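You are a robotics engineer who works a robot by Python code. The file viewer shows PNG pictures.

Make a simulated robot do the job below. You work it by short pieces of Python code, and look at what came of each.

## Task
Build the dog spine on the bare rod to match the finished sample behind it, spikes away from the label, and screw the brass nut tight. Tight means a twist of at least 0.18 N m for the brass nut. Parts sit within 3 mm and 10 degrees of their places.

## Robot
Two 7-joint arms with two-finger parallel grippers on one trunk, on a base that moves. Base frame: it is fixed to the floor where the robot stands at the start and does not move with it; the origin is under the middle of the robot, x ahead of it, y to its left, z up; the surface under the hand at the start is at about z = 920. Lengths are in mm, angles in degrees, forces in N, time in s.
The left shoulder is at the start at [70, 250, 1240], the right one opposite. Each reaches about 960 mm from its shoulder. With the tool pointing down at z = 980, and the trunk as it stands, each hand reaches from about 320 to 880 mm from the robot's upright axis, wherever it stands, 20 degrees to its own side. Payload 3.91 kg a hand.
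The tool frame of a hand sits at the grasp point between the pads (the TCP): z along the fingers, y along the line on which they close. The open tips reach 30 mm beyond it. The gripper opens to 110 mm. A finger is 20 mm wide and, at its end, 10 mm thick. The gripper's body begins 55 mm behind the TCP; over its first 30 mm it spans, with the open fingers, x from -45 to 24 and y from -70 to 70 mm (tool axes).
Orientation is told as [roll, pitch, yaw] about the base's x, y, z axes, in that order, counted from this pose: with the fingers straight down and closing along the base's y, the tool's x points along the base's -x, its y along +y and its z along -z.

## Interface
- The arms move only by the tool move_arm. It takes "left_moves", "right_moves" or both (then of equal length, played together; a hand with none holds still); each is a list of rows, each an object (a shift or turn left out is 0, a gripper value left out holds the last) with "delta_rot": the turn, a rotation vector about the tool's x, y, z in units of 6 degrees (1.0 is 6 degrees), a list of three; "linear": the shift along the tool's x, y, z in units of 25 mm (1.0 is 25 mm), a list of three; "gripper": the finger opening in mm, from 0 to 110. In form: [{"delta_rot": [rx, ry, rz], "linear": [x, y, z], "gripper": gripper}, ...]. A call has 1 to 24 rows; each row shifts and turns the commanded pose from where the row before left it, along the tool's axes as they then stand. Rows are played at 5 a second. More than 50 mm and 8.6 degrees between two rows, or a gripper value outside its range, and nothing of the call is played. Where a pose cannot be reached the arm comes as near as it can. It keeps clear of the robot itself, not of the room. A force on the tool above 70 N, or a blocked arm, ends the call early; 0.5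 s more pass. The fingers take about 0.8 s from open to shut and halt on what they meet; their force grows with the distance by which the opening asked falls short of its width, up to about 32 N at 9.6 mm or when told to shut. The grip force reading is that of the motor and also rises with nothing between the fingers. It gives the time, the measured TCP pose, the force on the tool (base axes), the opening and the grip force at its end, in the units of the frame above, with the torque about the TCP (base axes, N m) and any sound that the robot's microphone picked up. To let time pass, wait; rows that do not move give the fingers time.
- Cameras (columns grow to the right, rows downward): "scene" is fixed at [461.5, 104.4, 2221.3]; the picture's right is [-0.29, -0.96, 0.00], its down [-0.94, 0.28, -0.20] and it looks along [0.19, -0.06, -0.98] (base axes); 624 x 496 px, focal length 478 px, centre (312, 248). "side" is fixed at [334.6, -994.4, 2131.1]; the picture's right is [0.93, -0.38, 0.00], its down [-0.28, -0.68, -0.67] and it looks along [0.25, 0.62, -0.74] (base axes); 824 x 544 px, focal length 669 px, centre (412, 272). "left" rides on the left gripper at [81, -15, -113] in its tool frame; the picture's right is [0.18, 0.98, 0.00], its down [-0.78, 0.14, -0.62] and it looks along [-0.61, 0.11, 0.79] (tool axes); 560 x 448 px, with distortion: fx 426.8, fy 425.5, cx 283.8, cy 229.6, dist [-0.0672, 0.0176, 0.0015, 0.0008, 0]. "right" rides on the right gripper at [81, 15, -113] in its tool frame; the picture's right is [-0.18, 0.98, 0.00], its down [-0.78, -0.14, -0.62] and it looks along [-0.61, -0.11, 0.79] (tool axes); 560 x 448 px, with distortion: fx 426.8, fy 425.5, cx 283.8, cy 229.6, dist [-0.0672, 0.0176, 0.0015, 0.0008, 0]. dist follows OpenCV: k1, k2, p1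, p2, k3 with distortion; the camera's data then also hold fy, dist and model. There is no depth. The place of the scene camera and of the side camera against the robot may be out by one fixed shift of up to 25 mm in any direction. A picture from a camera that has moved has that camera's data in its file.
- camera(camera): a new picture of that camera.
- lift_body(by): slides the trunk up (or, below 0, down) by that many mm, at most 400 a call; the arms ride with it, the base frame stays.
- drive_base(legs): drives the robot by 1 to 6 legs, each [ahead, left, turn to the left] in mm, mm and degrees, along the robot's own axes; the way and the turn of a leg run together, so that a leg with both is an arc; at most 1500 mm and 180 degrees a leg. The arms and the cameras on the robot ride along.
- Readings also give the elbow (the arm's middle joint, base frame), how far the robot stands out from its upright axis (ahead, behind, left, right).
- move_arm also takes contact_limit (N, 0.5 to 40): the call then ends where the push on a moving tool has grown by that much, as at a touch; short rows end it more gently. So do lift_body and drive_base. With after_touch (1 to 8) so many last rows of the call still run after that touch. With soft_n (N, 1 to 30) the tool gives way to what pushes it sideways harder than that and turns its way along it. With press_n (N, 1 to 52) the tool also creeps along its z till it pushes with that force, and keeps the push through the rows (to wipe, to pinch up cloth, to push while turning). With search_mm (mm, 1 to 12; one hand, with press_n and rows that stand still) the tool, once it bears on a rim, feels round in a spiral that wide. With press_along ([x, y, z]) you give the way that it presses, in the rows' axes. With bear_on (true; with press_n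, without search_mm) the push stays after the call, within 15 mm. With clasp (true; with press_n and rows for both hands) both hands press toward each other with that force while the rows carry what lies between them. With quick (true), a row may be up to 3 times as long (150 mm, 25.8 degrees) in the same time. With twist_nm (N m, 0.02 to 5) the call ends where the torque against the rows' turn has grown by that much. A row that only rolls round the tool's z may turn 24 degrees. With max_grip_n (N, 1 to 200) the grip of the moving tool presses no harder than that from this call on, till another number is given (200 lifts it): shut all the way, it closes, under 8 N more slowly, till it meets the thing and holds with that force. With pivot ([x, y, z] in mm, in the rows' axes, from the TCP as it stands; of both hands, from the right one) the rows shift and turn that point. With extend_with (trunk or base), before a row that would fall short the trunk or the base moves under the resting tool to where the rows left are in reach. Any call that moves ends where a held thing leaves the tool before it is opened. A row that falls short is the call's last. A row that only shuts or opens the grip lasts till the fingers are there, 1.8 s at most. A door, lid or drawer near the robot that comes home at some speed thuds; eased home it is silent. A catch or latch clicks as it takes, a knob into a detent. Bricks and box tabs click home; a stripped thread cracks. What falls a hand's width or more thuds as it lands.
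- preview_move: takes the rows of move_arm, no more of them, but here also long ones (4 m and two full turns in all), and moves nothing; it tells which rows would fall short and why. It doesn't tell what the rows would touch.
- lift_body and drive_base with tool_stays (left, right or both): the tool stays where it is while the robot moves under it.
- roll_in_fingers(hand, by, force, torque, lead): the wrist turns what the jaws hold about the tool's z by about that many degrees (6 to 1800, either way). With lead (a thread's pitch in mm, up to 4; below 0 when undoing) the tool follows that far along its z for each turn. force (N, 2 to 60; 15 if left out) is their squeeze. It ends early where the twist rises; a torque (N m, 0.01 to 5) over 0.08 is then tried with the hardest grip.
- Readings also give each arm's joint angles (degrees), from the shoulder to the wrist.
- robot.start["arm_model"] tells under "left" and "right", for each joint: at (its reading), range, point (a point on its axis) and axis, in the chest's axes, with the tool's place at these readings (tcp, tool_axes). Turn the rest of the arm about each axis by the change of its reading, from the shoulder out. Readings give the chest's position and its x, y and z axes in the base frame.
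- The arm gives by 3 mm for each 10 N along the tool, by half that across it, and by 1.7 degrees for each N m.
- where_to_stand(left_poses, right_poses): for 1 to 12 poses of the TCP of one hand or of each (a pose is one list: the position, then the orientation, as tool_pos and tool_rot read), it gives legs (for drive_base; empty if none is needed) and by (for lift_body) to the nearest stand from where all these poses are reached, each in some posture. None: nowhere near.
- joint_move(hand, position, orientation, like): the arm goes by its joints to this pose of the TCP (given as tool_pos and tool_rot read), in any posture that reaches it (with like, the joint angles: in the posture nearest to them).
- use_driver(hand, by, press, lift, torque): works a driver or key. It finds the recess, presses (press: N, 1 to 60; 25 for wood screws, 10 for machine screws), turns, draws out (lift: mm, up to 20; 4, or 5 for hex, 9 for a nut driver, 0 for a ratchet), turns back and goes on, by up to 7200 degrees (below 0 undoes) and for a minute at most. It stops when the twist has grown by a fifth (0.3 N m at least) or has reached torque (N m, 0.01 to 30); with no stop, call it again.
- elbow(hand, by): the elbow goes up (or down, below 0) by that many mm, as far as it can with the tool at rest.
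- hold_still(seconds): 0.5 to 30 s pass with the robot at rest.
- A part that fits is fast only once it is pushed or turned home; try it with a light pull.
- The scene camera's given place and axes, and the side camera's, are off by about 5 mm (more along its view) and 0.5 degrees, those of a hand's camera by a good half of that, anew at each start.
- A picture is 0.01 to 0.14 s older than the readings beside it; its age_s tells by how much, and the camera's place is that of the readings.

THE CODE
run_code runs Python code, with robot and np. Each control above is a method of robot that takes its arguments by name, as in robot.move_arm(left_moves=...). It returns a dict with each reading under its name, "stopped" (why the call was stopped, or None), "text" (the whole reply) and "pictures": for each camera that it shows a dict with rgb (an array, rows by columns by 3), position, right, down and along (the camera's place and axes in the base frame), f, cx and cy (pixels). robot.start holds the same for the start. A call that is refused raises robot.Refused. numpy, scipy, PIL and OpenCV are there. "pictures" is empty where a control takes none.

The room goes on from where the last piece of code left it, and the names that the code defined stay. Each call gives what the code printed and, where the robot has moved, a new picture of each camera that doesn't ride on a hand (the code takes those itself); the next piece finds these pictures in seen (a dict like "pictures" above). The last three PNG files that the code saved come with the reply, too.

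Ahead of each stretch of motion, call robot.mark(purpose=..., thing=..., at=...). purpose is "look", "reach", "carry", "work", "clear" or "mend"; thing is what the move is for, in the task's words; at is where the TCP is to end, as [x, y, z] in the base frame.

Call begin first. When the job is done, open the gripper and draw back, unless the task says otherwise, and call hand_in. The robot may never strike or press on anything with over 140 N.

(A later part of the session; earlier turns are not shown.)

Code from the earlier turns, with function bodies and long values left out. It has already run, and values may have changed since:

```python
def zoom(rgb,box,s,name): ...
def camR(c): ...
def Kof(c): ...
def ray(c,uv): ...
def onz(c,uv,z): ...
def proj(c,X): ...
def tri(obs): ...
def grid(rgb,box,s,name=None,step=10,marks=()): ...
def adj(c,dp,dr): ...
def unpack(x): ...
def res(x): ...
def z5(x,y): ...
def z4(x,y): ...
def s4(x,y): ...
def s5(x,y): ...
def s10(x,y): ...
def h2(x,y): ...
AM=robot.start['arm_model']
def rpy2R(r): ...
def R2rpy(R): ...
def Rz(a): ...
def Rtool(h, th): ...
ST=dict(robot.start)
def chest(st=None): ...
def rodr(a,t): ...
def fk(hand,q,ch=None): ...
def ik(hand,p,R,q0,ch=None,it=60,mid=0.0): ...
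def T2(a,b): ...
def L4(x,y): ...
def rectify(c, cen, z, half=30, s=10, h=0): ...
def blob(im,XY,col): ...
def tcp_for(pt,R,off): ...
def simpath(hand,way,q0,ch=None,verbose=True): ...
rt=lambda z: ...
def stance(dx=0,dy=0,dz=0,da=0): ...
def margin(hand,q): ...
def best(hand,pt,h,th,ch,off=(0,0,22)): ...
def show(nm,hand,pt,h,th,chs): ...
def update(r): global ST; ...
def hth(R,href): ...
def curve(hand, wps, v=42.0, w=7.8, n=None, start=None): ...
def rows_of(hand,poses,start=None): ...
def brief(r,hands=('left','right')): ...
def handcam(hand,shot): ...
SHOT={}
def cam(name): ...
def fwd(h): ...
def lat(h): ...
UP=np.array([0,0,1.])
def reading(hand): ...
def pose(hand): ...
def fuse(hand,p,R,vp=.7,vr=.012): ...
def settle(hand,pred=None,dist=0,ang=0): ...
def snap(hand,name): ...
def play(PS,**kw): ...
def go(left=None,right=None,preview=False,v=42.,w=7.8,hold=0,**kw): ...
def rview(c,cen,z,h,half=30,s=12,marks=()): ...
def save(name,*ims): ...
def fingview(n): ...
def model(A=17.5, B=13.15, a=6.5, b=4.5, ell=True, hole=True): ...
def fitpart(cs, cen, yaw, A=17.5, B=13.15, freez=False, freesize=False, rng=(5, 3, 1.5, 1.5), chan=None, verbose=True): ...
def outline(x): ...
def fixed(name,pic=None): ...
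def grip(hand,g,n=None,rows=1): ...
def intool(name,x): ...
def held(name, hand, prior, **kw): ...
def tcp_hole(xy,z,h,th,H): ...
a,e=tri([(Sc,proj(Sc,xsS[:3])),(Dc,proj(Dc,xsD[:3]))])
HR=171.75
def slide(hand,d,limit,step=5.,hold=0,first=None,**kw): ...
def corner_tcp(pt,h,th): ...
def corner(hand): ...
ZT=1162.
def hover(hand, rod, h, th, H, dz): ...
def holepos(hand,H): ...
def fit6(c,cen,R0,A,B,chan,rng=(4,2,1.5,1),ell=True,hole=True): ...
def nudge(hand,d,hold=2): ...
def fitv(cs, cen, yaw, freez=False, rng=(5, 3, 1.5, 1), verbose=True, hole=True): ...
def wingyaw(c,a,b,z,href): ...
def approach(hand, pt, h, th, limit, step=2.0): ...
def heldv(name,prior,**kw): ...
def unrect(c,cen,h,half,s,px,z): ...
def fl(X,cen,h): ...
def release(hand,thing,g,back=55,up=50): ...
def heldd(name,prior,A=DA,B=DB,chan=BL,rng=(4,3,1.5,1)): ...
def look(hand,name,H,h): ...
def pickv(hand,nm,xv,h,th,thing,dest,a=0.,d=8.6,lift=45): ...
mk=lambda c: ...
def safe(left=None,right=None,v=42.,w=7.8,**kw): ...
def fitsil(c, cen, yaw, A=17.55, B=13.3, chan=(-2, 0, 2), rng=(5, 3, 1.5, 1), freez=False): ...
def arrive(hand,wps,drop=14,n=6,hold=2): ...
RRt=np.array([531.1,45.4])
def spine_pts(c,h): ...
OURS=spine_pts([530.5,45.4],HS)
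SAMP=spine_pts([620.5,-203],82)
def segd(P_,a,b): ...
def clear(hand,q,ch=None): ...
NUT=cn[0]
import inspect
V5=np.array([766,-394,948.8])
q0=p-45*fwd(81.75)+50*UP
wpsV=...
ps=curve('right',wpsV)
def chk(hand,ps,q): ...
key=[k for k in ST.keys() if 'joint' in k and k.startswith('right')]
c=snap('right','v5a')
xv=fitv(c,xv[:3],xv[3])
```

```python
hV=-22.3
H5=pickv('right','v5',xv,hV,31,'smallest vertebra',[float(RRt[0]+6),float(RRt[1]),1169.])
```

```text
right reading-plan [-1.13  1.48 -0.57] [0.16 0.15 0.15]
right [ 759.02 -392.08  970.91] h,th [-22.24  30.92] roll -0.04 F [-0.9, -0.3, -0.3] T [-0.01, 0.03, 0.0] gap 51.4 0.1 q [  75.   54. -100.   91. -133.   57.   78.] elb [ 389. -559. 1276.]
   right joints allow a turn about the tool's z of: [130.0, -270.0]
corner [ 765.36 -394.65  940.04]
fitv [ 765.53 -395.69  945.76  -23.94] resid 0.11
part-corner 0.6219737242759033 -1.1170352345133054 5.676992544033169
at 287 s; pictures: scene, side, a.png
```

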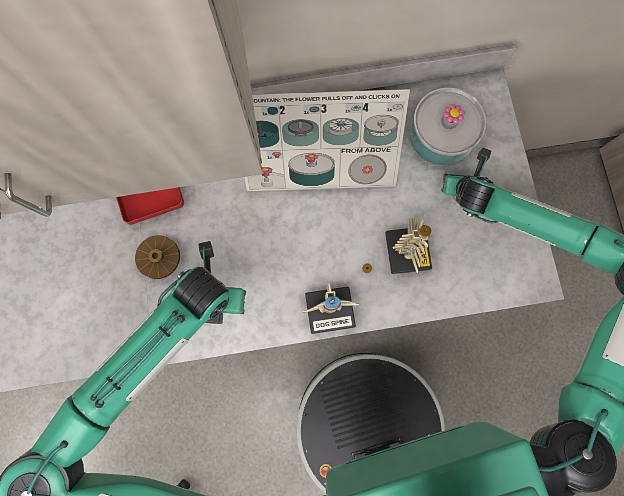

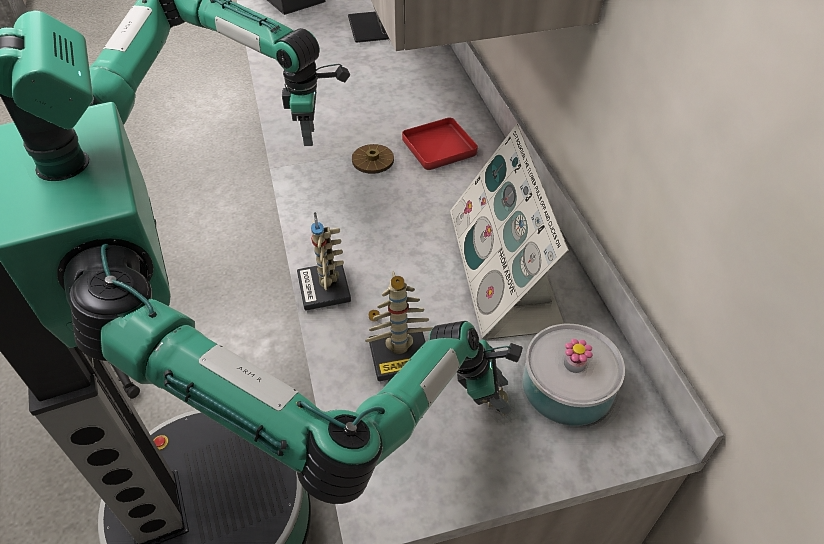

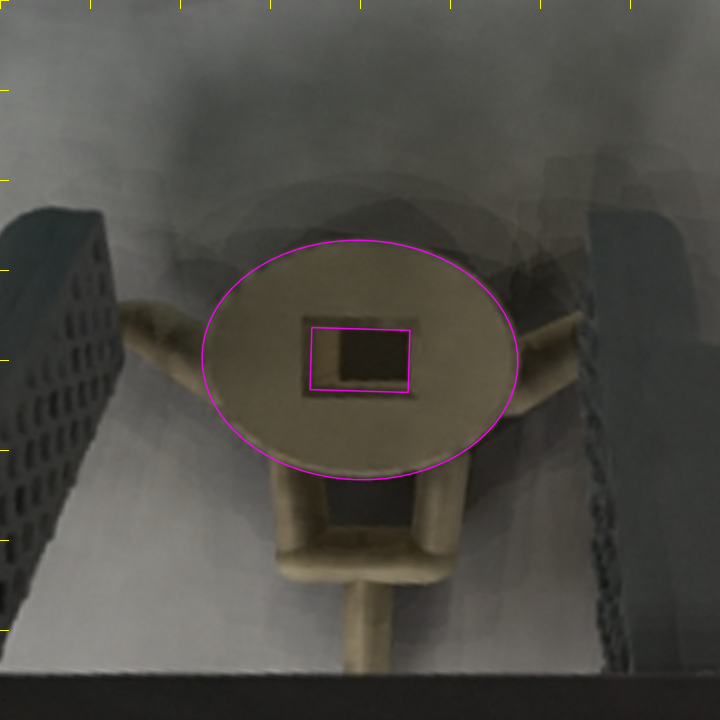

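```python
xb=fitv(cam('v5b'),np.r_[xv[:2],948.5],hV)
grip('right',0,28)
snap('right','v5c'); x1,H5=heldv('v5c',intool('v5b',xb))
x1f,_=heldv('v5c',H5,freez=True)
robot.mark(purpose='carry',thing='smallest vertebra',at=tcp_hole(RRt,1147,HR,31,H5).tolist())
p,R=pose('right'); go(right=[(p+45*UP,hV,31,None)],v=22)
c=snap('right','v5d'); x2,H5d=heldv('v5d',H5); x2f,H5f=heldv('v5d',H5,freez=True)
save('a.png',rview(cam('v5c'),x1,x1[2],hV,40,9,outline(x1)),rview(c,x2,x2[2],hV,40,9,outline(x2)))
```

```text
fitv [ 765.41 -395.78  948.5   -21.83] resid 0.09
right [ 759.05 -391.85  970.96] h,th [-22.24  30.92] roll -0.04 F [-0.5, -0.5, 0.5] T [0.0, 0.0, 0.0] gap 32.7 25.2 q [  76.   54. -101.   91. -133.   57.   78.] elb [ 390. -560. 1280.]
   right joints allow a turn about the tool's z of: [130.0, -270.0]
fitv [ 765.61 -394.63  948.66  -20.3 ] resid 0.09
in tool [-5.29  0.06 23.01]
fitv [ 765.88 -394.45  945.63  -22.03] resid 0.09
in tool [-6.68 -0.2  25.7 ]
   right reading-plan [ 2.42  1.22 -0.32] [ 0.08 -0.03  0.05]
right [ 759.35 -391.59 1016.06] h,th [-22.28  31.  ] roll -0.03 F [0.6, -0.2, -0.2] T [0.04, 0.0, 0.05] gap 32.7 25.1 q [  79.   55.  -99.   94. -129.   61.   76.] elb [ 385. -566. 1296.]
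   right joints allow a turn about the tool's z of: [130.0, -260.0]
fitv [ 766.44 -394.01  993.59  -19.5 ] resid 0.08
in tool [-5.28 -0.14 23.02]
fitv [ 766.65 -394.22  990.52  -22.5 ] resid 0.08
in tool [-6.62 -0.02 25.79]
at 289 s; pictures: scene, side, a.png
```

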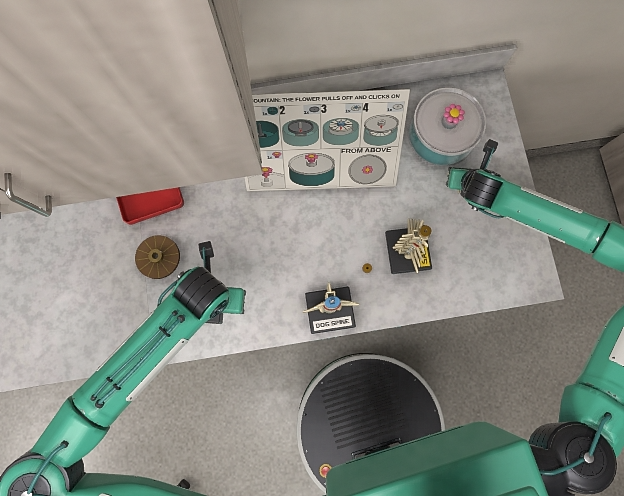

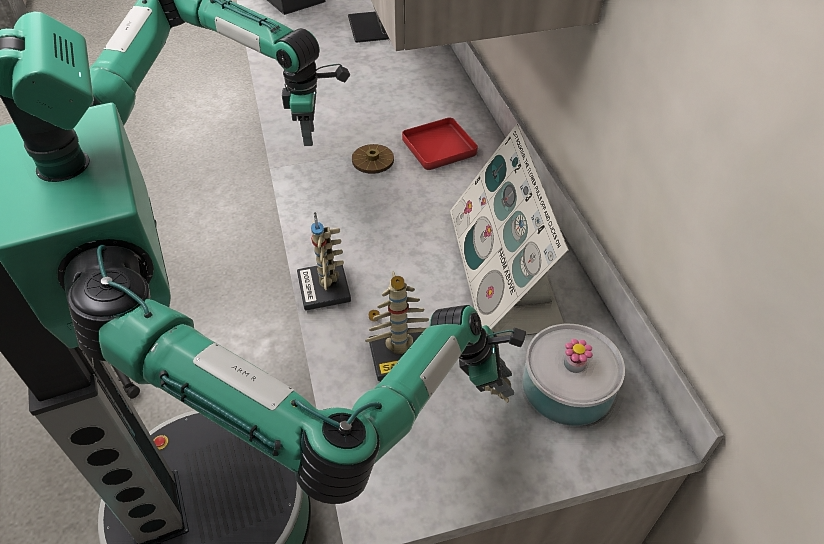

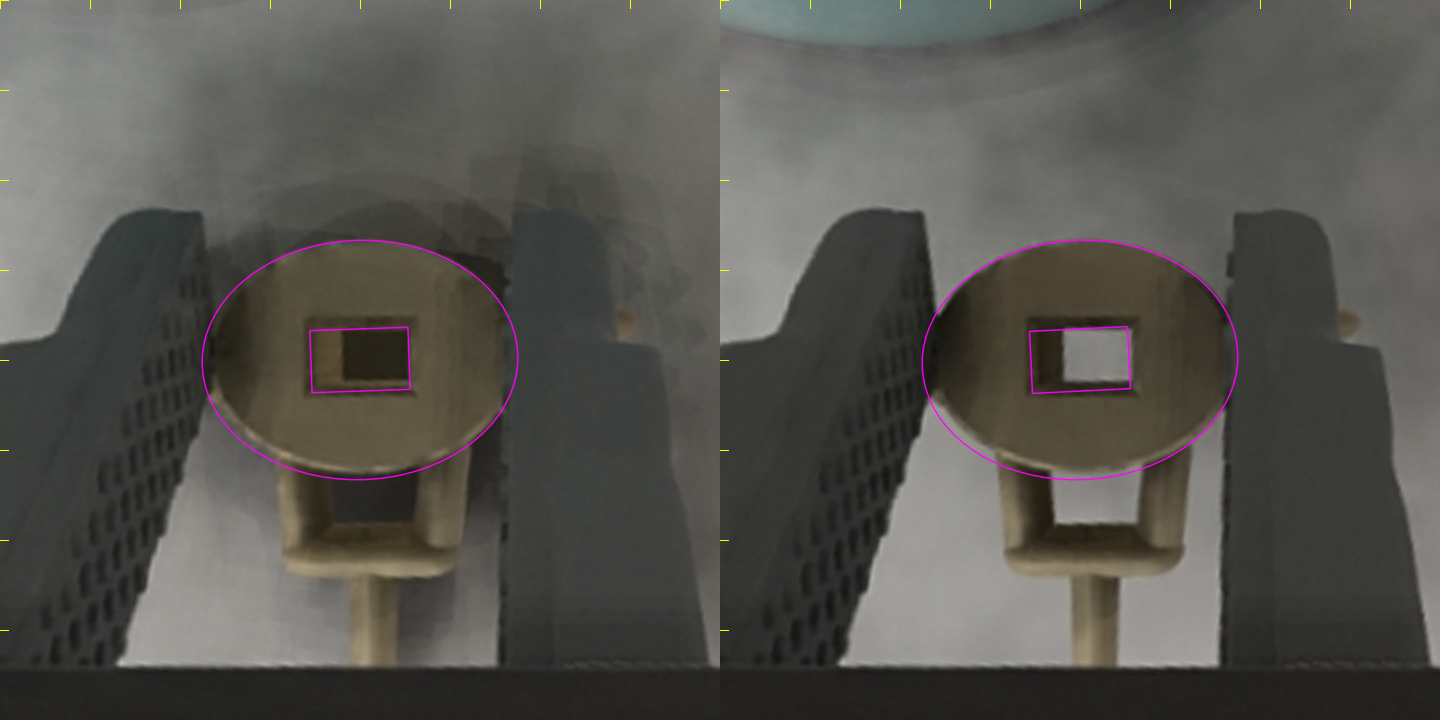

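```python
ims=[]
for nm in ['v3d','v5d']:
    s=SHOT[nm]; hp=s['p']+s['R']@H5[0]; h=hth(s['R'],0)[0]; ims.append(rview(cam(nm),hp,hp[2],h,25,14,[hp]))
save('a.png',*ims)
hov5=tcp_hole(RRt,ZT+33,HR,31,H5); print(hov5)
for alt in (0,):
    wps5=[((740,-400,1080),-8,31,None),((650,-375,1180),25,31,None),((560,-270,1235),72,31,None),((535,-110,1245),125,31,None),(hov5+14*UP,HR,31,None)]
    ps=curve('right',wps5); print(len(ps)); k=int(np.ceil(len(ps)/24))
    print(robot.preview_move(right_moves=rows_of('right',ps[::-1][::k][::-1]))['text'])
    qs=chk('right',ps+[(tcp_hole(RRt,1147,HR,31,H5),Rtool(HR,31),None)],np.array(ST['right_joint angles']))
print(np.array(AM['right']['range']).tolist())
```

```text
[ 538.33   44.29 1217.45]
27
every row is in reach
[ 756. -394. 1031.] q [  80.   57.  -99.   95. -128.   60.   72.] ours 338.0 sample 88.0 2 elb [ 380. -574. 1302.] err 0.0
[ 746. -399. 1065.] q [  83.   61.  -99.   99. -123.   59.   62.] ours 358.0 sample 112.0 2 elb [ 359. -590. 1317.] err 0.0
[ 732. -400. 1094.] q [  86.   64.  -98.  102. -119.   58.   52.] ours 367.0 sample 120.0 4 elb [ 338. -603. 1328.] err 0.0
[ 713. -396. 1121.] q [  88.   68.  -97.  106. -114.   57.   43.] ours 369.0 sample 127.0 4 elb [ 316. -614. 1337.] err 0.0
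[ 690. -390. 1145.] q [  91.   71.  -96.  110. -108.   58.   34.] ours 370.0 sample 128.0 4 elb [ 294. -623. 1343.] err 0.0
[ 667. -382. 1166.] q [  92.   74.  -95.  113. -103.   58.   25.] ours 372.0 sample 133.0 4 elb [ 275. -631. 1348.] err 0.0
[ 648. -374. 1181.] q [ 94.  76. -94. 116. -97.  59.  16.] ours 370.0 sample 138.0 4 elb [ 261. -635. 1350.] err 0.0
[ 631. -363. 1194.] q [ 95.  78. -93. 117. -92.  60.   7.] ours 363.0 sample 142.0 4 elb [ 251. -638. 1352.] err 0.0
[ 613. -349. 1206.] q [ 96.  78. -93. 119. -87.  61.  -0.] ours 354.0 sample 148.0 4 elb [ 246. -639. 1353.] err 0.0
[ 596. -331. 1216.] q [ 97.  79. -92. 121. -83.  63.  -7.] ours 345.0 sample 157.0 4 elb [ 246. -639. 1355.] err 0.0
[ 581. -312. 1224.] q [ 97.  78. -91. 122. -79.  64. -13.] ours 336.0 sample 163.0 4 elb [ 250. -638. 1357.] err 0.0
[ 569. -292. 1231.] q [ 98.  76. -90. 123. -75.  65. -18.] ours 327.0 sample 162.0 4 elb [ 259. -635. 1359.] err 0.0
[ 561. -273. 1235.] q [ 98.  74. -90. 123. -72.  67. -24.] ours 318.0 sample 157.0 4 elb [ 273. -631. 1361.] err 0.0
[ 555. -253. 1237.] q [ 97.  72. -89. 123. -69.  68. -29.] ours 309.0 sample 147.0 4 elb [ 291. -624. 1363.] err 0.0
[ 550. -232. 1239.] q [ 97.  68. -89. 122. -67.  69. -34.] ours 299.0 sample 135.0 4 elb [ 311. -616. 1365.] err 0.0
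[ 545. -209. 1241.] q [ 97.  65. -88. 121. -64.  71. -39.] ours 284.0 sample 121.0 4 elb [ 334. -605. 1368.] err 0.0
[ 541. -186. 1243.] q [ 97.  61. -88. 120. -62.  72. -44.] ours 264.0 sample 112.0 4 elb [ 358. -591. 1370.] err 0.0
[ 538. -162. 1244.] q [ 96.  56. -88. 119. -61.  74. -48.] ours 240.0 sample 111.0 4 elb [ 383. -573. 1371.] err 0.0
[ 536. -138. 1245.] q [ 96.  52. -87. 117. -59.  75. -53.] ours 217.0 sample 112.0 4 elb [ 408. -553. 1373.] err 0.0
[ 535. -114. 1245.] q [ 96.  47. -87. 115. -58.  78. -57.] ours 196.0 sample 118.0 4 elb [ 433. -530. 1374.] err 0.0
[ 535.  -91. 1245.] q [ 95.  42. -87. 112. -57.  80. -62.] ours 178.0 sample 126.0 4 elb [ 456. -504. 1374.] err 0.0
[ 535.  -66. 1244.] q [ 95.  37. -87. 109. -56.  82. -67.] ours 162.0 sample 132.0 4 elb [ 477. -476. 1374.] err 0.0
[ 535.  -42. 1242.] q [ 95.  32. -87. 106. -55.  85. -72.] ours 147.0 sample 137.0 4 elb [ 496. -445. 1374.] err 0.0
[ 536.  -17. 1239.] q [ 94.  27. -87. 102. -55.  88. -78.] ours 134.0 sample 147.0 4 elb [ 512. -412. 1373.] err 0.0
[ 537.    8. 1236.] q [ 94.  21. -87.  98. -55.  90. -83.] ours 124.0 sample 156.0 4 elb [ 526. -378. 1373.] err 0.0
[ 538.   34. 1233.] q [ 94.  16. -88.  93. -55.  93. -89.] ours 116.0 sample 172.0 4 elb [ 536. -342. 1373.] err 0.0
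[ 538.   44. 1231.] q [ 94.  14. -88.  92. -55.  94. -92.] ours 114.0 sample 172.0 0 elb [ 539. -327. 1374.] err 0.0
[ 538.   44. 1169.] q [ 89.  14. -91.  92. -60.  91. -93.] ours 59.0 sample 126.0 0 elb [ 540. -328. 1337.] err 0.0
[[-66.0, 170.0], [-23.0, 147.0], [-147.0, 147.0], [2.0, 144.0], [-164.0, 164.0], [-115.0, 115.0], [-172.0, 172.0]]
at 289 s; pictures: scene, side, a.png
```

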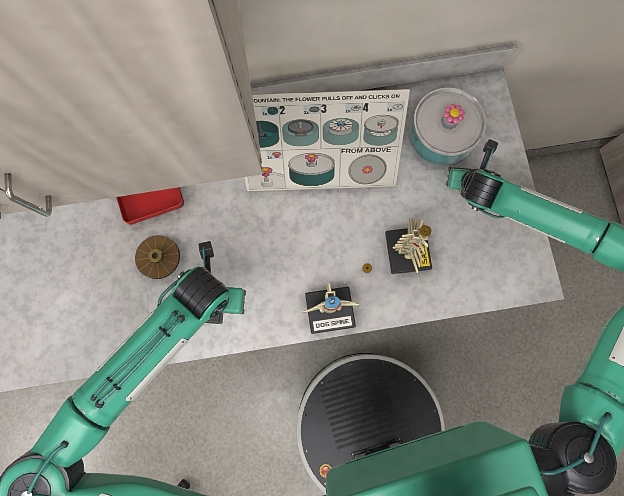

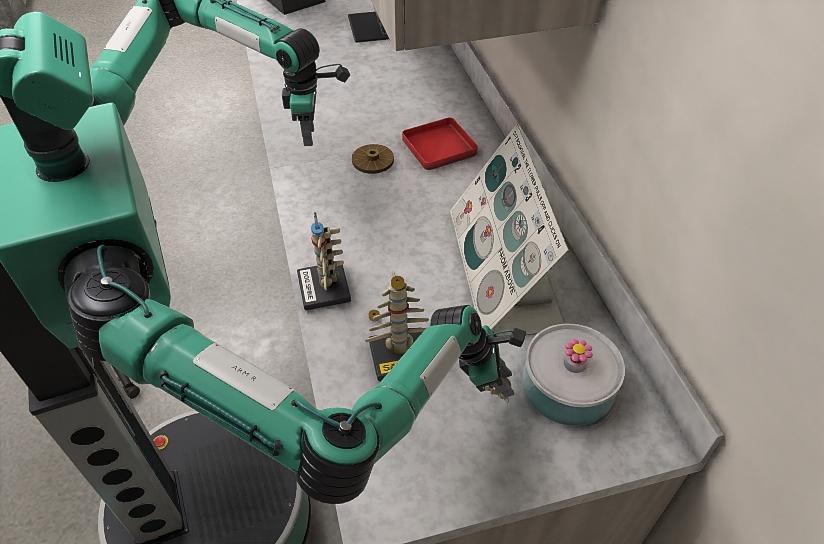

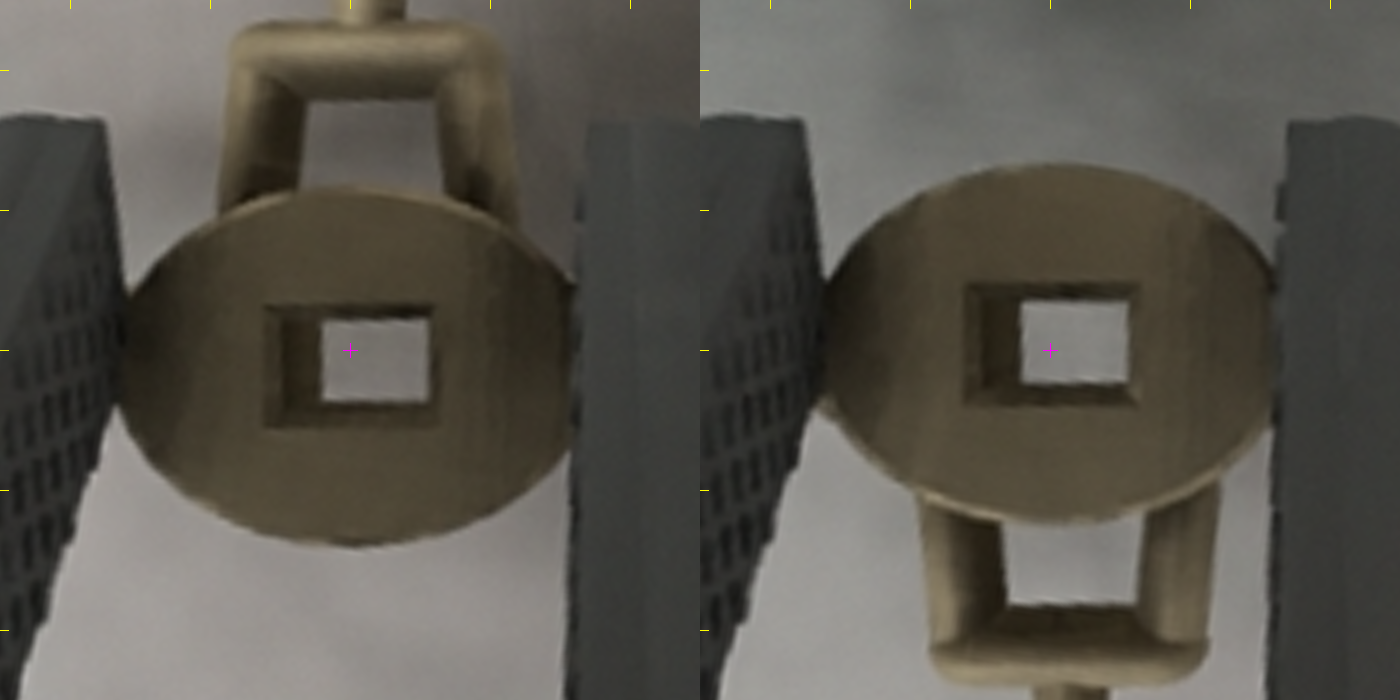

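```python
s=SHOT['v5d']; H5=(H5[0]+s['R'].T@(.43*fwd(hV)-.14*lat(hV)),H5[1]); print(H5[0])
hov5=tcp_hole(RRt,ZT+33,HR,31,H5); wps5[-1]=(hov5+14*UP,HR,31,None)
r=arrive('right',wps5)
U=look('right','v5e',H5,HR)
```

```text
[-4.92  0.2  23.23]
   right reading-plan [-0.04  0.71 -0.85] [ 0.17 -0.03 -0.45]
right [ 538.72   44.42 1217.05] h,th [171.45  31.  ] roll 0.11 F [0.0, -0.6, -0.2] T [0.01, -0.01, 0.0] gap 32.7 25.1 q [ 92.  14. -87.  93. -57.  94. -90.] elb [ 539. -329. 1359.]
   right joints allow a turn about the tool's z of: [310.0, -90.0]
hole [ 530.97   45.71 1194.55] cam [  1.26 -17.79] 160.53184234906098
at 297 s; pictures: scene, side, a.png
```

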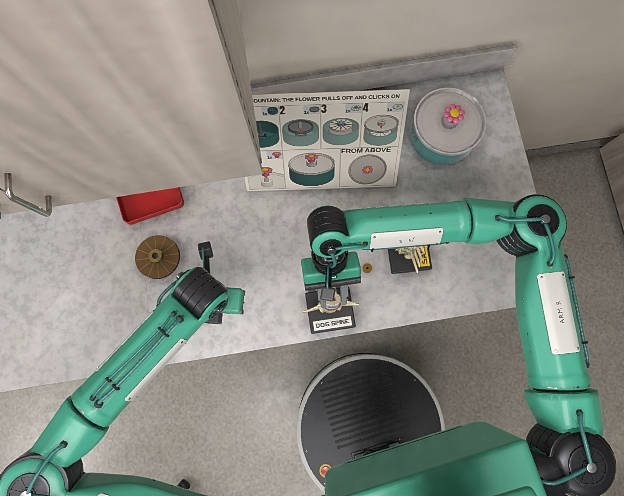

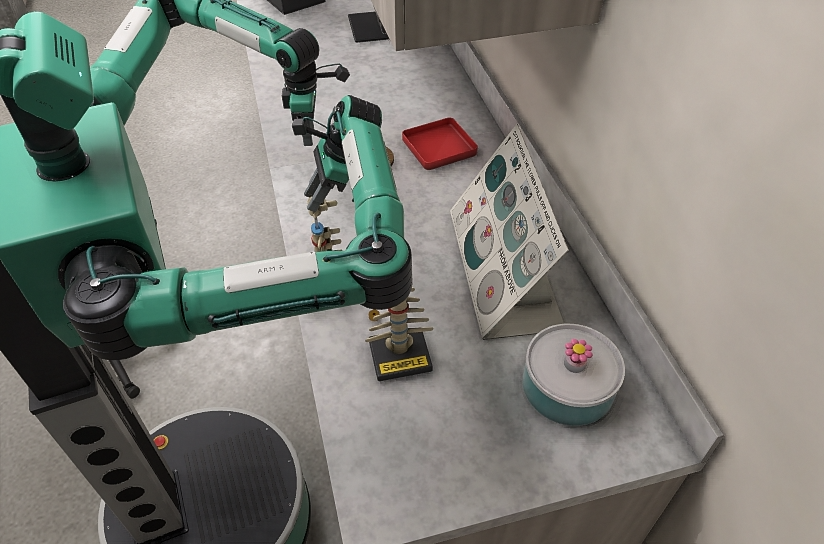

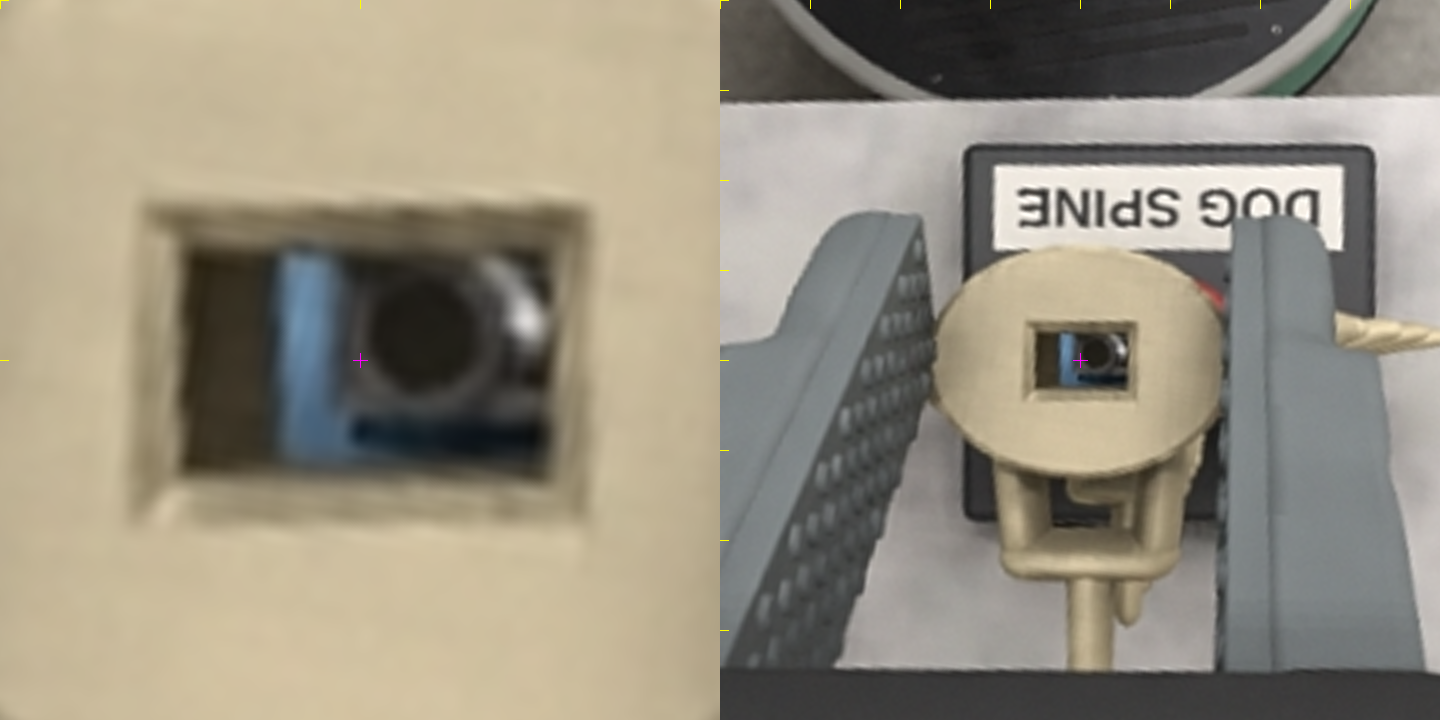

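```python
hp=holepos('right',H5); d=U((423,334),ZT)-U((358,361),hp[2]); print('tip-hole',d)
cor=.85*(d[0]*fwd(HR)+d[1]*lat(HR)); print(cor)
r=slide('right',[0,0,1178-hp[2]],3,step=3,hold=2,first=cor)
U=look('right','v5f',H5,HR)
```

```text
tip-hole [0.64 1.44]
[-0.71 -1.14  0.  ]
   right reading-plan [0.72 2.23 1.05] [-0.03  0.   -0.1 ]
right [ 538.06   43.74 1200.72] h,th [171.41  31.  ] roll 0.10 F [0.6, 0.3, -1.4] T [-0.01, 0.03, 0.03] gap 32.7 24.9 q [ 91.  14. -88.  93. -58.  93. -91.] elb [ 537. -329. 1356.]
   right joints allow a turn about the tool's z of: [310.0, -90.0]
hole [ 530.61   45.09 1178.46] cam [  1.25 -17.82] 160.5282535301842
at 299 s; pictures: scene, side, a.png
```

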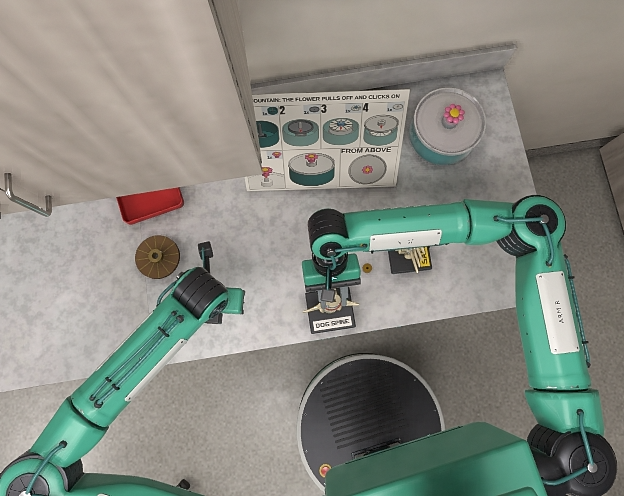

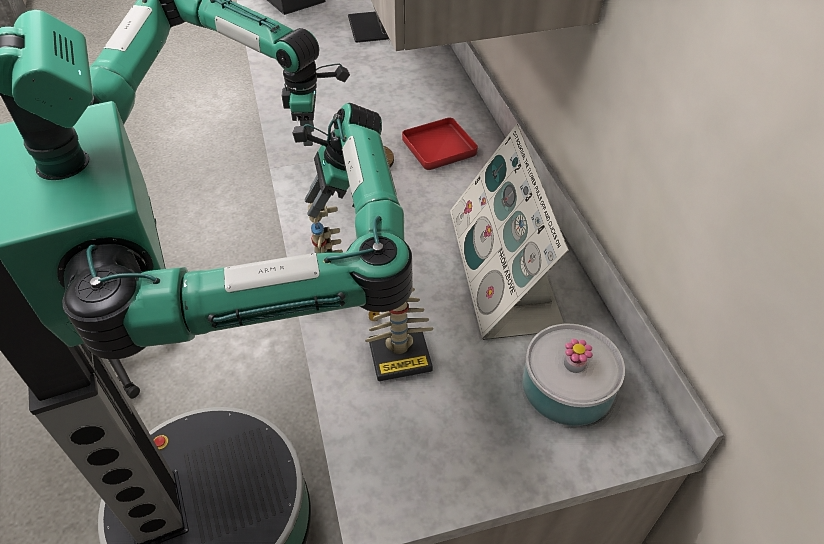

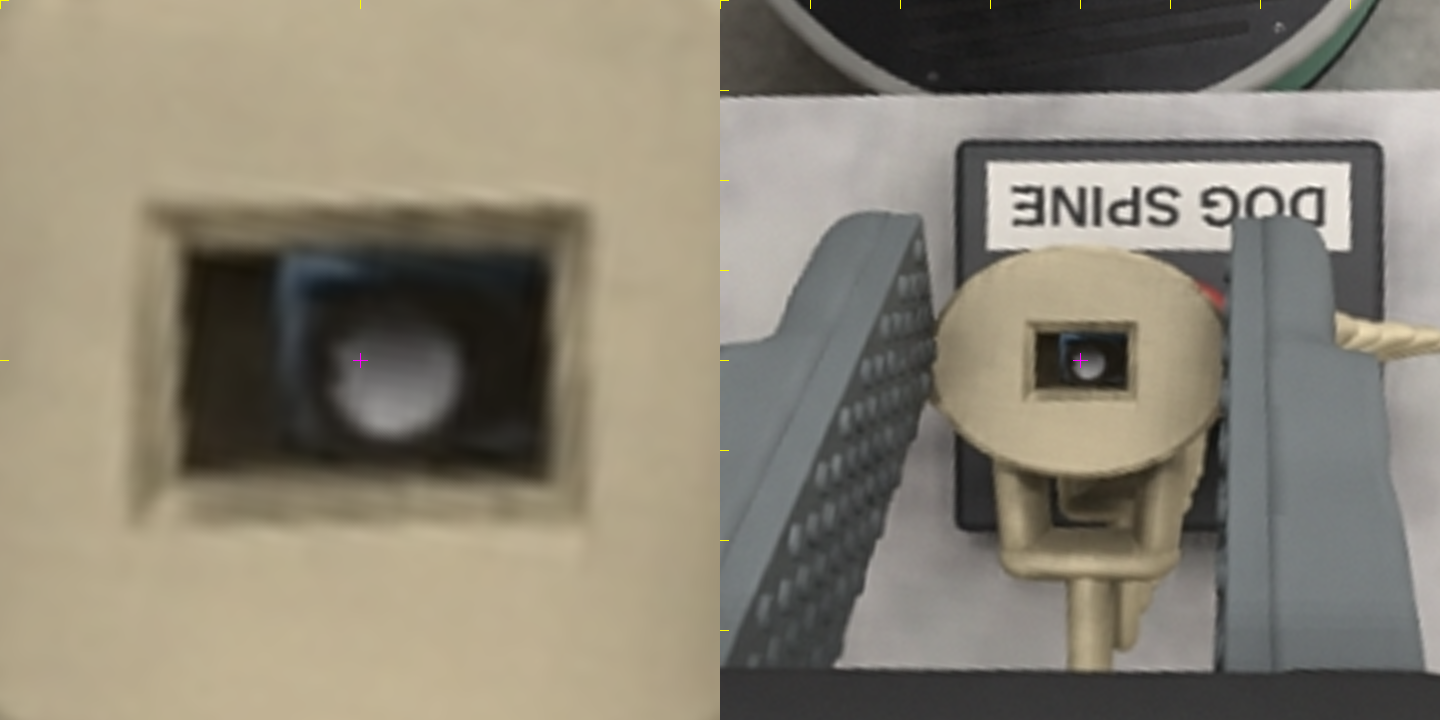

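```python
hp=holepos('right',H5); d=U((395,376),ZT)-U((360,361),hp[2]); print('tip-hole',d)
cor=.85*(d[0]*fwd(HR)+d[1]*lat(HR)); print(cor)
r=slide('right',[0,0,1143-hp[2]],7,step=3,first=cor)
U=look('right','v5g',H5,HR)
```

```text
tip-hole [-0.59  0.75]
[ 0.41 -0.71  0.  ]
STOPPED: stopped in row 12 (right hand): the force on the tool changed by as much as was asked; the commanded pose now lies on the row's line, as far along as the tool got
right [ 538.64   42.99 1172.5 ] h,th [171.41  31.  ] roll 0.10 F [0.3, 2.0, 0.2] T [0.05, -0.01, -0.02] gap 32.7 25.1 q [ 88.  15. -89.  93. -61.  91. -92.] elb [ 536. -332. 1335.]
   right joints allow a turn about the tool's z of: [310.0, -80.0] | stopped in row 12 (right hand): the force on the tool changed by as much as was asked; the commanded pose now lies on the row's line, as far along as the tool got
hole [ 531.15   44.   1149.94] cam [  1.25 -17.82] 160.5282535301842
at 302 s; pictures: scene, side, a.png
```

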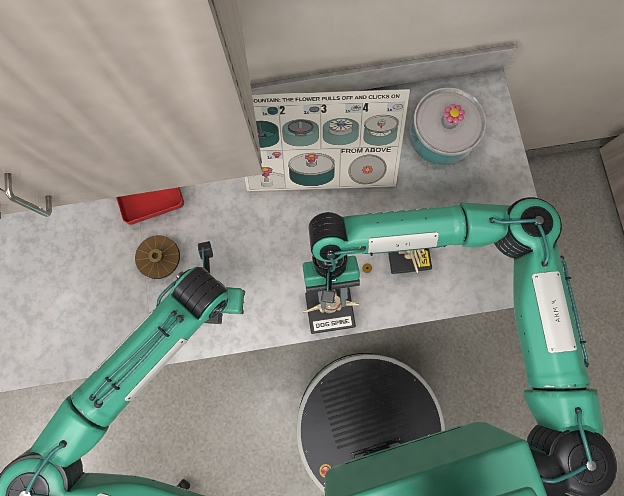

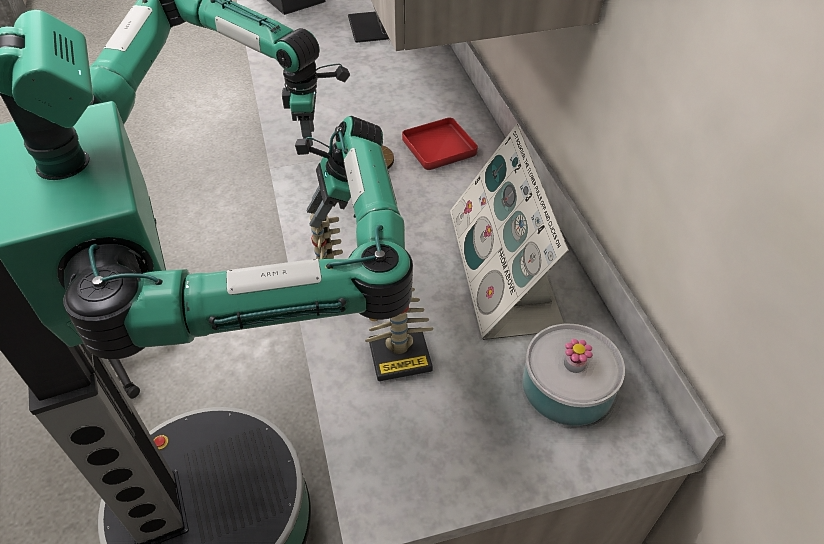

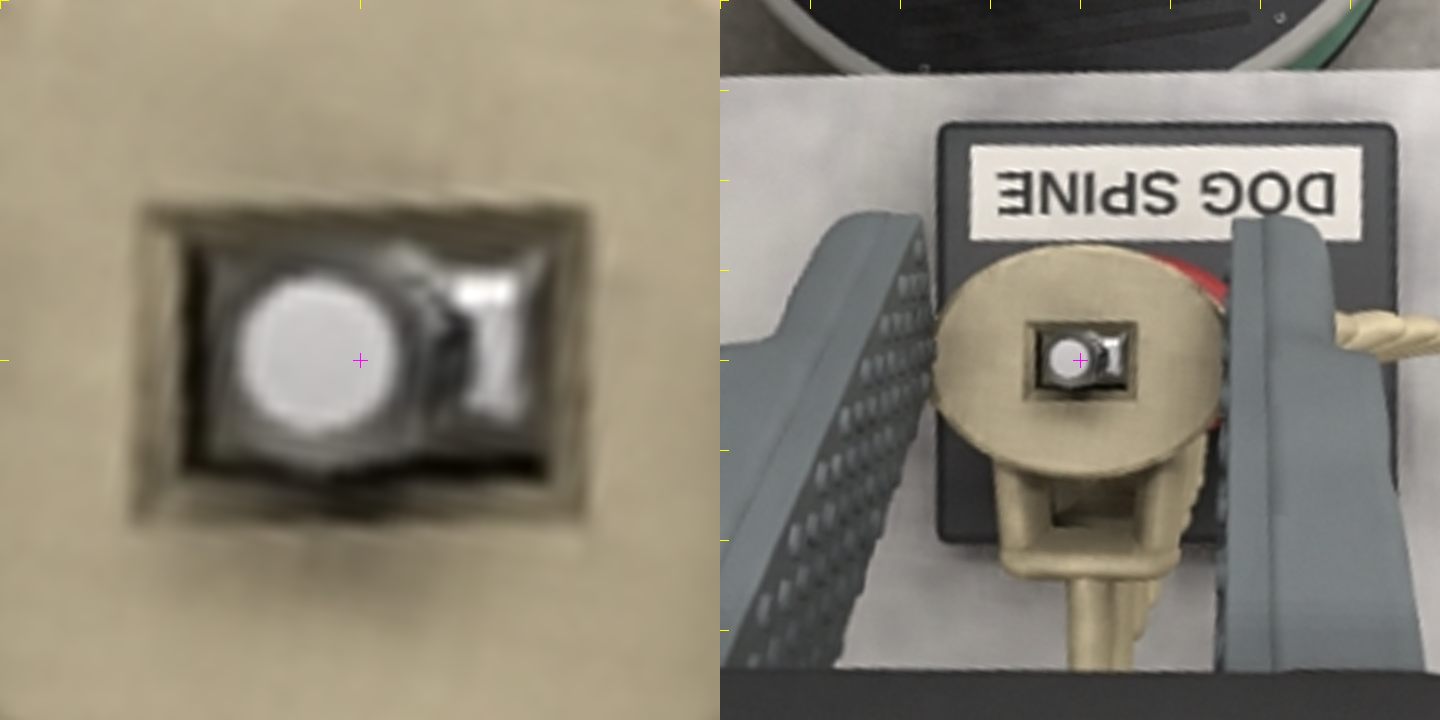

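```python
r=slide('right',[0,0,-4.5],7,step=1.2,hold=2,first=[0,.6,0])
print(holepos('right',H5),ST.get('right_mean force'))
U=look('right','v5h',H5,HR)
```

```text
STOPPED: stopped in row 5 (right hand): the force on the tool changed by as much as was asked; the commanded pose now lies on the row's line, as far along as the tool got
right [ 538.77   43.21 1172.3 ] h,th [171.41  31.  ] roll 0.10 F [0.5, -0.1, 0.0] T [-0.05, 0.01, 0.02] gap 32.7 25.4 q [ 88.  15. -89.  93. -61.  92. -92.] elb [ 538. -331. 1334.]
   right joints allow a turn about the tool's z of: [310.0, -80.0] | stopped in row 5 (right hand): the force on the tool changed by as much as was asked; the commanded pose now lies on the row's line, as far along as the tool got
[ 531.15   44.6  1149.85] [-0.1, 0.06, -0.66]
hole [ 531.34   44.58 1149.81] cam [  1.25 -17.82] 160.5282535301842
at 304 s; pictures: scene, side, a.png
```

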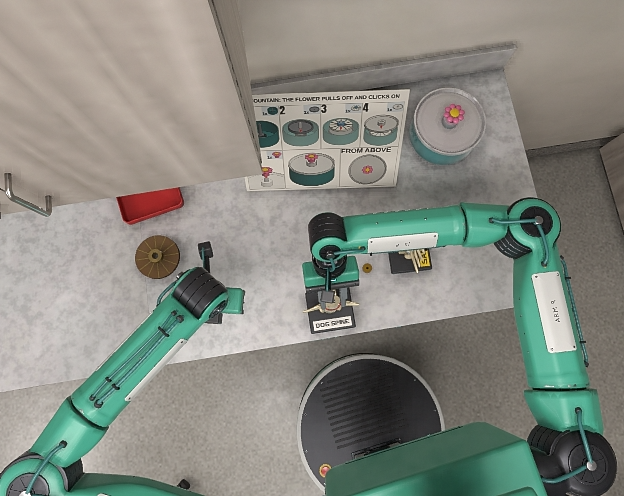

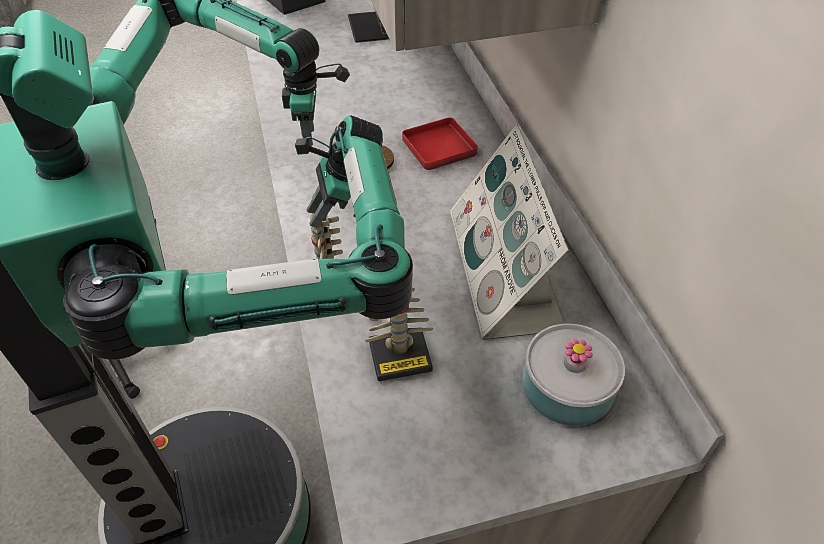

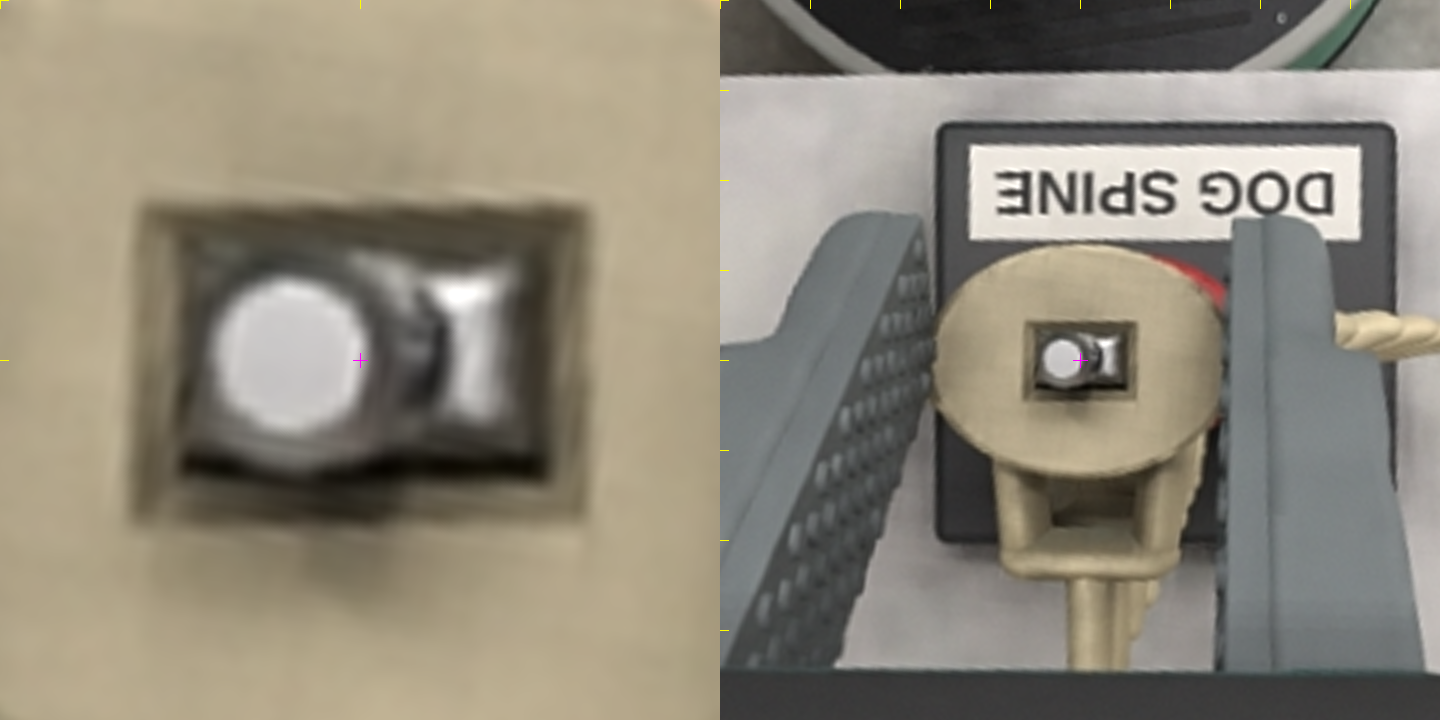

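```python
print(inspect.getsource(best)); print(OURS.shape,OURS.min(0),OURS.max(0),SAMP.shape,SAMP.min(0),SAMP.max(0),NUT)
print('left q',ST['left_joint angles'],'elb',ST['left_elbow'],'trunk',ST['trunk travel left (down, up)'],'chest',ST['chest position'])
print(np.array(AM['left']['range']).tolist())
ql=np.array(ST['left_joint angles']); p,R,pts,ax=fk('left',ql); print(np.round(pts),p)
import matplotlib; matplotlib.use('Agg')
import matplotlib.pyplot as plt
fig,a=plt.subplots(1,2,figsize=(14,7))
for O in (OURS,SAMP): a[0].scatter(O[:,0],O[:,1],c=O[:,2],s=6); a[1].scatter(O[:,1],O[:,2],s=6)
a[0].plot(*NUT[:2],'ro'); a[0].set_aspect('equal'); a[1].set_aspect('equal'); a[0].grid(); a[1].grid(); plt.savefig('a.png')
```

```text
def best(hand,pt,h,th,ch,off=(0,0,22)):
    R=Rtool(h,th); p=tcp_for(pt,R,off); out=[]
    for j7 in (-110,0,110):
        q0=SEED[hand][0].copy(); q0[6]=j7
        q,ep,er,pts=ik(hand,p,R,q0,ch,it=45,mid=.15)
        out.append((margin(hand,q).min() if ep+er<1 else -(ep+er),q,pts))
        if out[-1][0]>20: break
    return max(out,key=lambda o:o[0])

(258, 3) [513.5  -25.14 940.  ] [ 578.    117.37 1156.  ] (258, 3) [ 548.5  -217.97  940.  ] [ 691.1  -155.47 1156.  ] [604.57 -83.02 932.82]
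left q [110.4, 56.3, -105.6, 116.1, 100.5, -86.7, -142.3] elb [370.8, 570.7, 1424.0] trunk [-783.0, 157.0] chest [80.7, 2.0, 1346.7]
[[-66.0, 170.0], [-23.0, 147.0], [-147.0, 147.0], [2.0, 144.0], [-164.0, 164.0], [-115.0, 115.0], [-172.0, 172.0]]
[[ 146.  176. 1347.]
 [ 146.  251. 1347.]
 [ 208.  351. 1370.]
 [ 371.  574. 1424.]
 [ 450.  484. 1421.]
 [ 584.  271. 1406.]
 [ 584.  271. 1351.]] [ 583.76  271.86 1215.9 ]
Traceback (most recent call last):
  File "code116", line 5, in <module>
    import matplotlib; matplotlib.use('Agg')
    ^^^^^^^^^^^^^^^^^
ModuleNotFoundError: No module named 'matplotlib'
at 304 s; pictures: none, as the robot has not moved
```

```python
def swivel(hand,q,p,R,dz,ch=None):
    # null-space move of the elbow by dz
    q=np.array(q,float); z0=fk(hand,q,ch)[2][3][2]
    for k in range(400):
        pp,RR,pts,ax=fk(hand,q,ch); e=z0+dz-pts[3][2]
        if abs(e)<.5: break
        J=np.r_[np.cross(ax,pp-pts).T/300,ax.T]; n=np.linalg.svd(J)[2][-1]
        g=sum(n[i]*np.cross(ax[i],pts[3]-pts[i])[2] for i in range(3))
        if abs(g)<10: break
        q=ik(hand,p,R,q+np.degrees(n*np.clip(e/g,-.03,.03)),ch)[0]
    return q
def follow(hand,ps,q,ch=None):
    out=[]
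    for p_,R_,g_ in ps: q=ik(hand,p_,R_,q,ch)[0]; out.append(q)
    return out
TN=np.r_[NUT[:2],953.5]
for h in (-50,-40,-30,-20,-10,0):
    ps=curve('left',[((600,60,1225),h,0,None),(np.r_[NUT[:2],1200],h,0,None),(TN,h,0,None)])
    qs=follow('left',ps,ql); q=qs[-1]
    for dz in (0,40,80):
        q2=swivel('left',q,TN,Rtool(h,0),dz); print(h,dz,np.round(q2),np.round(fk('left',q2)[2][3]),clear('left',q2).tolist())
```

```text
-50 0 [  84.    2. -113.   83.   86.  -66. -147.] [ 543.  250. 1294.] [[74.0, 6.0, 69.0, 73.0, 57.0, 179.0], [268.0, 28.0, 25.0, 36.0, 45.0, 23.0]]
-50 40 [  90.   -1. -121.   83.   94.  -59. -147.] [ 546.  229. 1334.] [[88.0, 20.0, 69.0, 73.0, 57.0, 179.0], [265.0, 28.0, 25.0, 36.0, 45.0, 23.0]]
-50 80 [  96.   -5. -130.   83.  103.  -51. -149.] [ 542.  200. 1374.] [[104.0, 34.0, 70.0, 73.0, 57.0, 179.0], [260.0, 28.0, 25.0, 36.0, 45.0, 23.0]]
-40 0 [  84.    2. -114.   83.   86.  -66. -137.] [ 543.  249. 1296.] [[75.0, 7.0, 69.0, 73.0, 57.0, 172.0], [268.0, 28.0, 25.0, 36.0, 39.0, 36.0]]
-40 40 [  90.   -1. -122.   83.   94.  -58. -137.] [ 546.  228. 1336.] [[89.0, 21.0, 69.0, 73.0, 57.0, 172.0], [264.0, 28.0, 25.0, 36.0, 39.0, 36.0]]
-40 80 [  96.   -6. -131.   83.  104.  -50. -139.] [ 542.  198. 1376.] [[105.0, 35.0, 70.0, 73.0, 57.0, 172.0], [260.0, 28.0, 25.0, 36.0, 39.0, 36.0]]
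-30 0 [  84.    2. -114.   83.   87.  -65. -127.] [ 543.  248. 1299.] [[75.0, 8.0, 69.0, 73.0, 53.0, 164.0], [267.0, 28.0, 25.0, 36.0, 31.0, 49.0]]
-30 40 [  90.   -1. -122.   83.   95.  -58. -127.] [ 545.  226. 1339.] [[90.0, 22.0, 69.0, 73.0, 53.0, 164.0], [264.0, 28.0, 25.0, 36.0, 31.0, 49.0]]
-30 80 [  96.   -6. -131.   83.  104.  -50. -129.] [ 541.  196. 1378.] [[106.0, 35.0, 70.0, 73.0, 53.0, 164.0], [260.0, 28.0, 25.0, 36.0, 31.0, 49.0]]
-20 0 [  85.    2. -114.   83.   87.  -65. -117.] [ 544.  247. 1301.] [[76.0, 9.0, 69.0, 73.0, 54.0, 155.0], [267.0, 28.0, 25.0, 36.0, 21.0, 61.0]]
-20 40 [  91.   -1. -123.   83.   95.  -57. -117.] [ 545.  225. 1341.] [[90.0, 22.0, 69.0, 73.0, 54.0, 155.0], [264.0, 28.0, 25.0, 36.0, 21.0, 61.0]]
-20 80 [  97.   -6. -132.   83.  105.  -49. -119.] [ 541.  194. 1381.] [[107.0, 36.0, 70.0, 73.0, 54.0, 155.0], [259.0, 28.0, 25.0, 36.0, 21.0, 61.0]]
-10 0 [  85.    2. -115.   83.   88.  -65. -107.] [ 544.  246. 1303.] [[77.0, 9.0, 69.0, 73.0, 52.0, 144.0], [267.0, 28.0, 25.0, 36.0, 15.0, 73.0]]
-10 40 [  91.   -2. -123.   83.   96.  -57. -107.] [ 545.  224. 1343.] [[91.0, 23.0, 69.0, 73.0, 52.0, 144.0], [264.0, 28.0, 25.0, 36.0, 15.0, 73.0]]
-10 80 [  97.   -6. -132.   83.  106.  -49. -109.] [ 540.  192. 1383.] [[108.0, 37.0, 70.0, 73.0, 52.0, 144.0], [259.0, 28.0, 25.0, 36.0, 15.0, 73.0]]
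0 0 [  85.    2. -115.   83.   88.  -64.  -97.] [ 544.  245. 1305.] [[77.0, 10.0, 69.0, 73.0, 44.0, 132.0], [267.0, 28.0, 25.0, 36.0, 16.0, 84.0]]
0 40 [  91.   -2. -124.   83.   96.  -57.  -97.] [ 545.  223. 1344.] [[92.0, 24.0, 69.0, 73.0, 44.0, 132.0], [264.0, 28.0, 25.0, 36.0, 16.0, 84.0]]
0 80 [  97.   -7. -133.   83.  106.  -48.  -99.] [ 540.  191. 1385.] [[109.0, 37.0, 70.0, 73.0, 44.0, 132.0], [259.0, 28.0, 25.0, 36.0, 16.0, 84.0]]
at 304 s; pictures: none, as the robot has not moved
```

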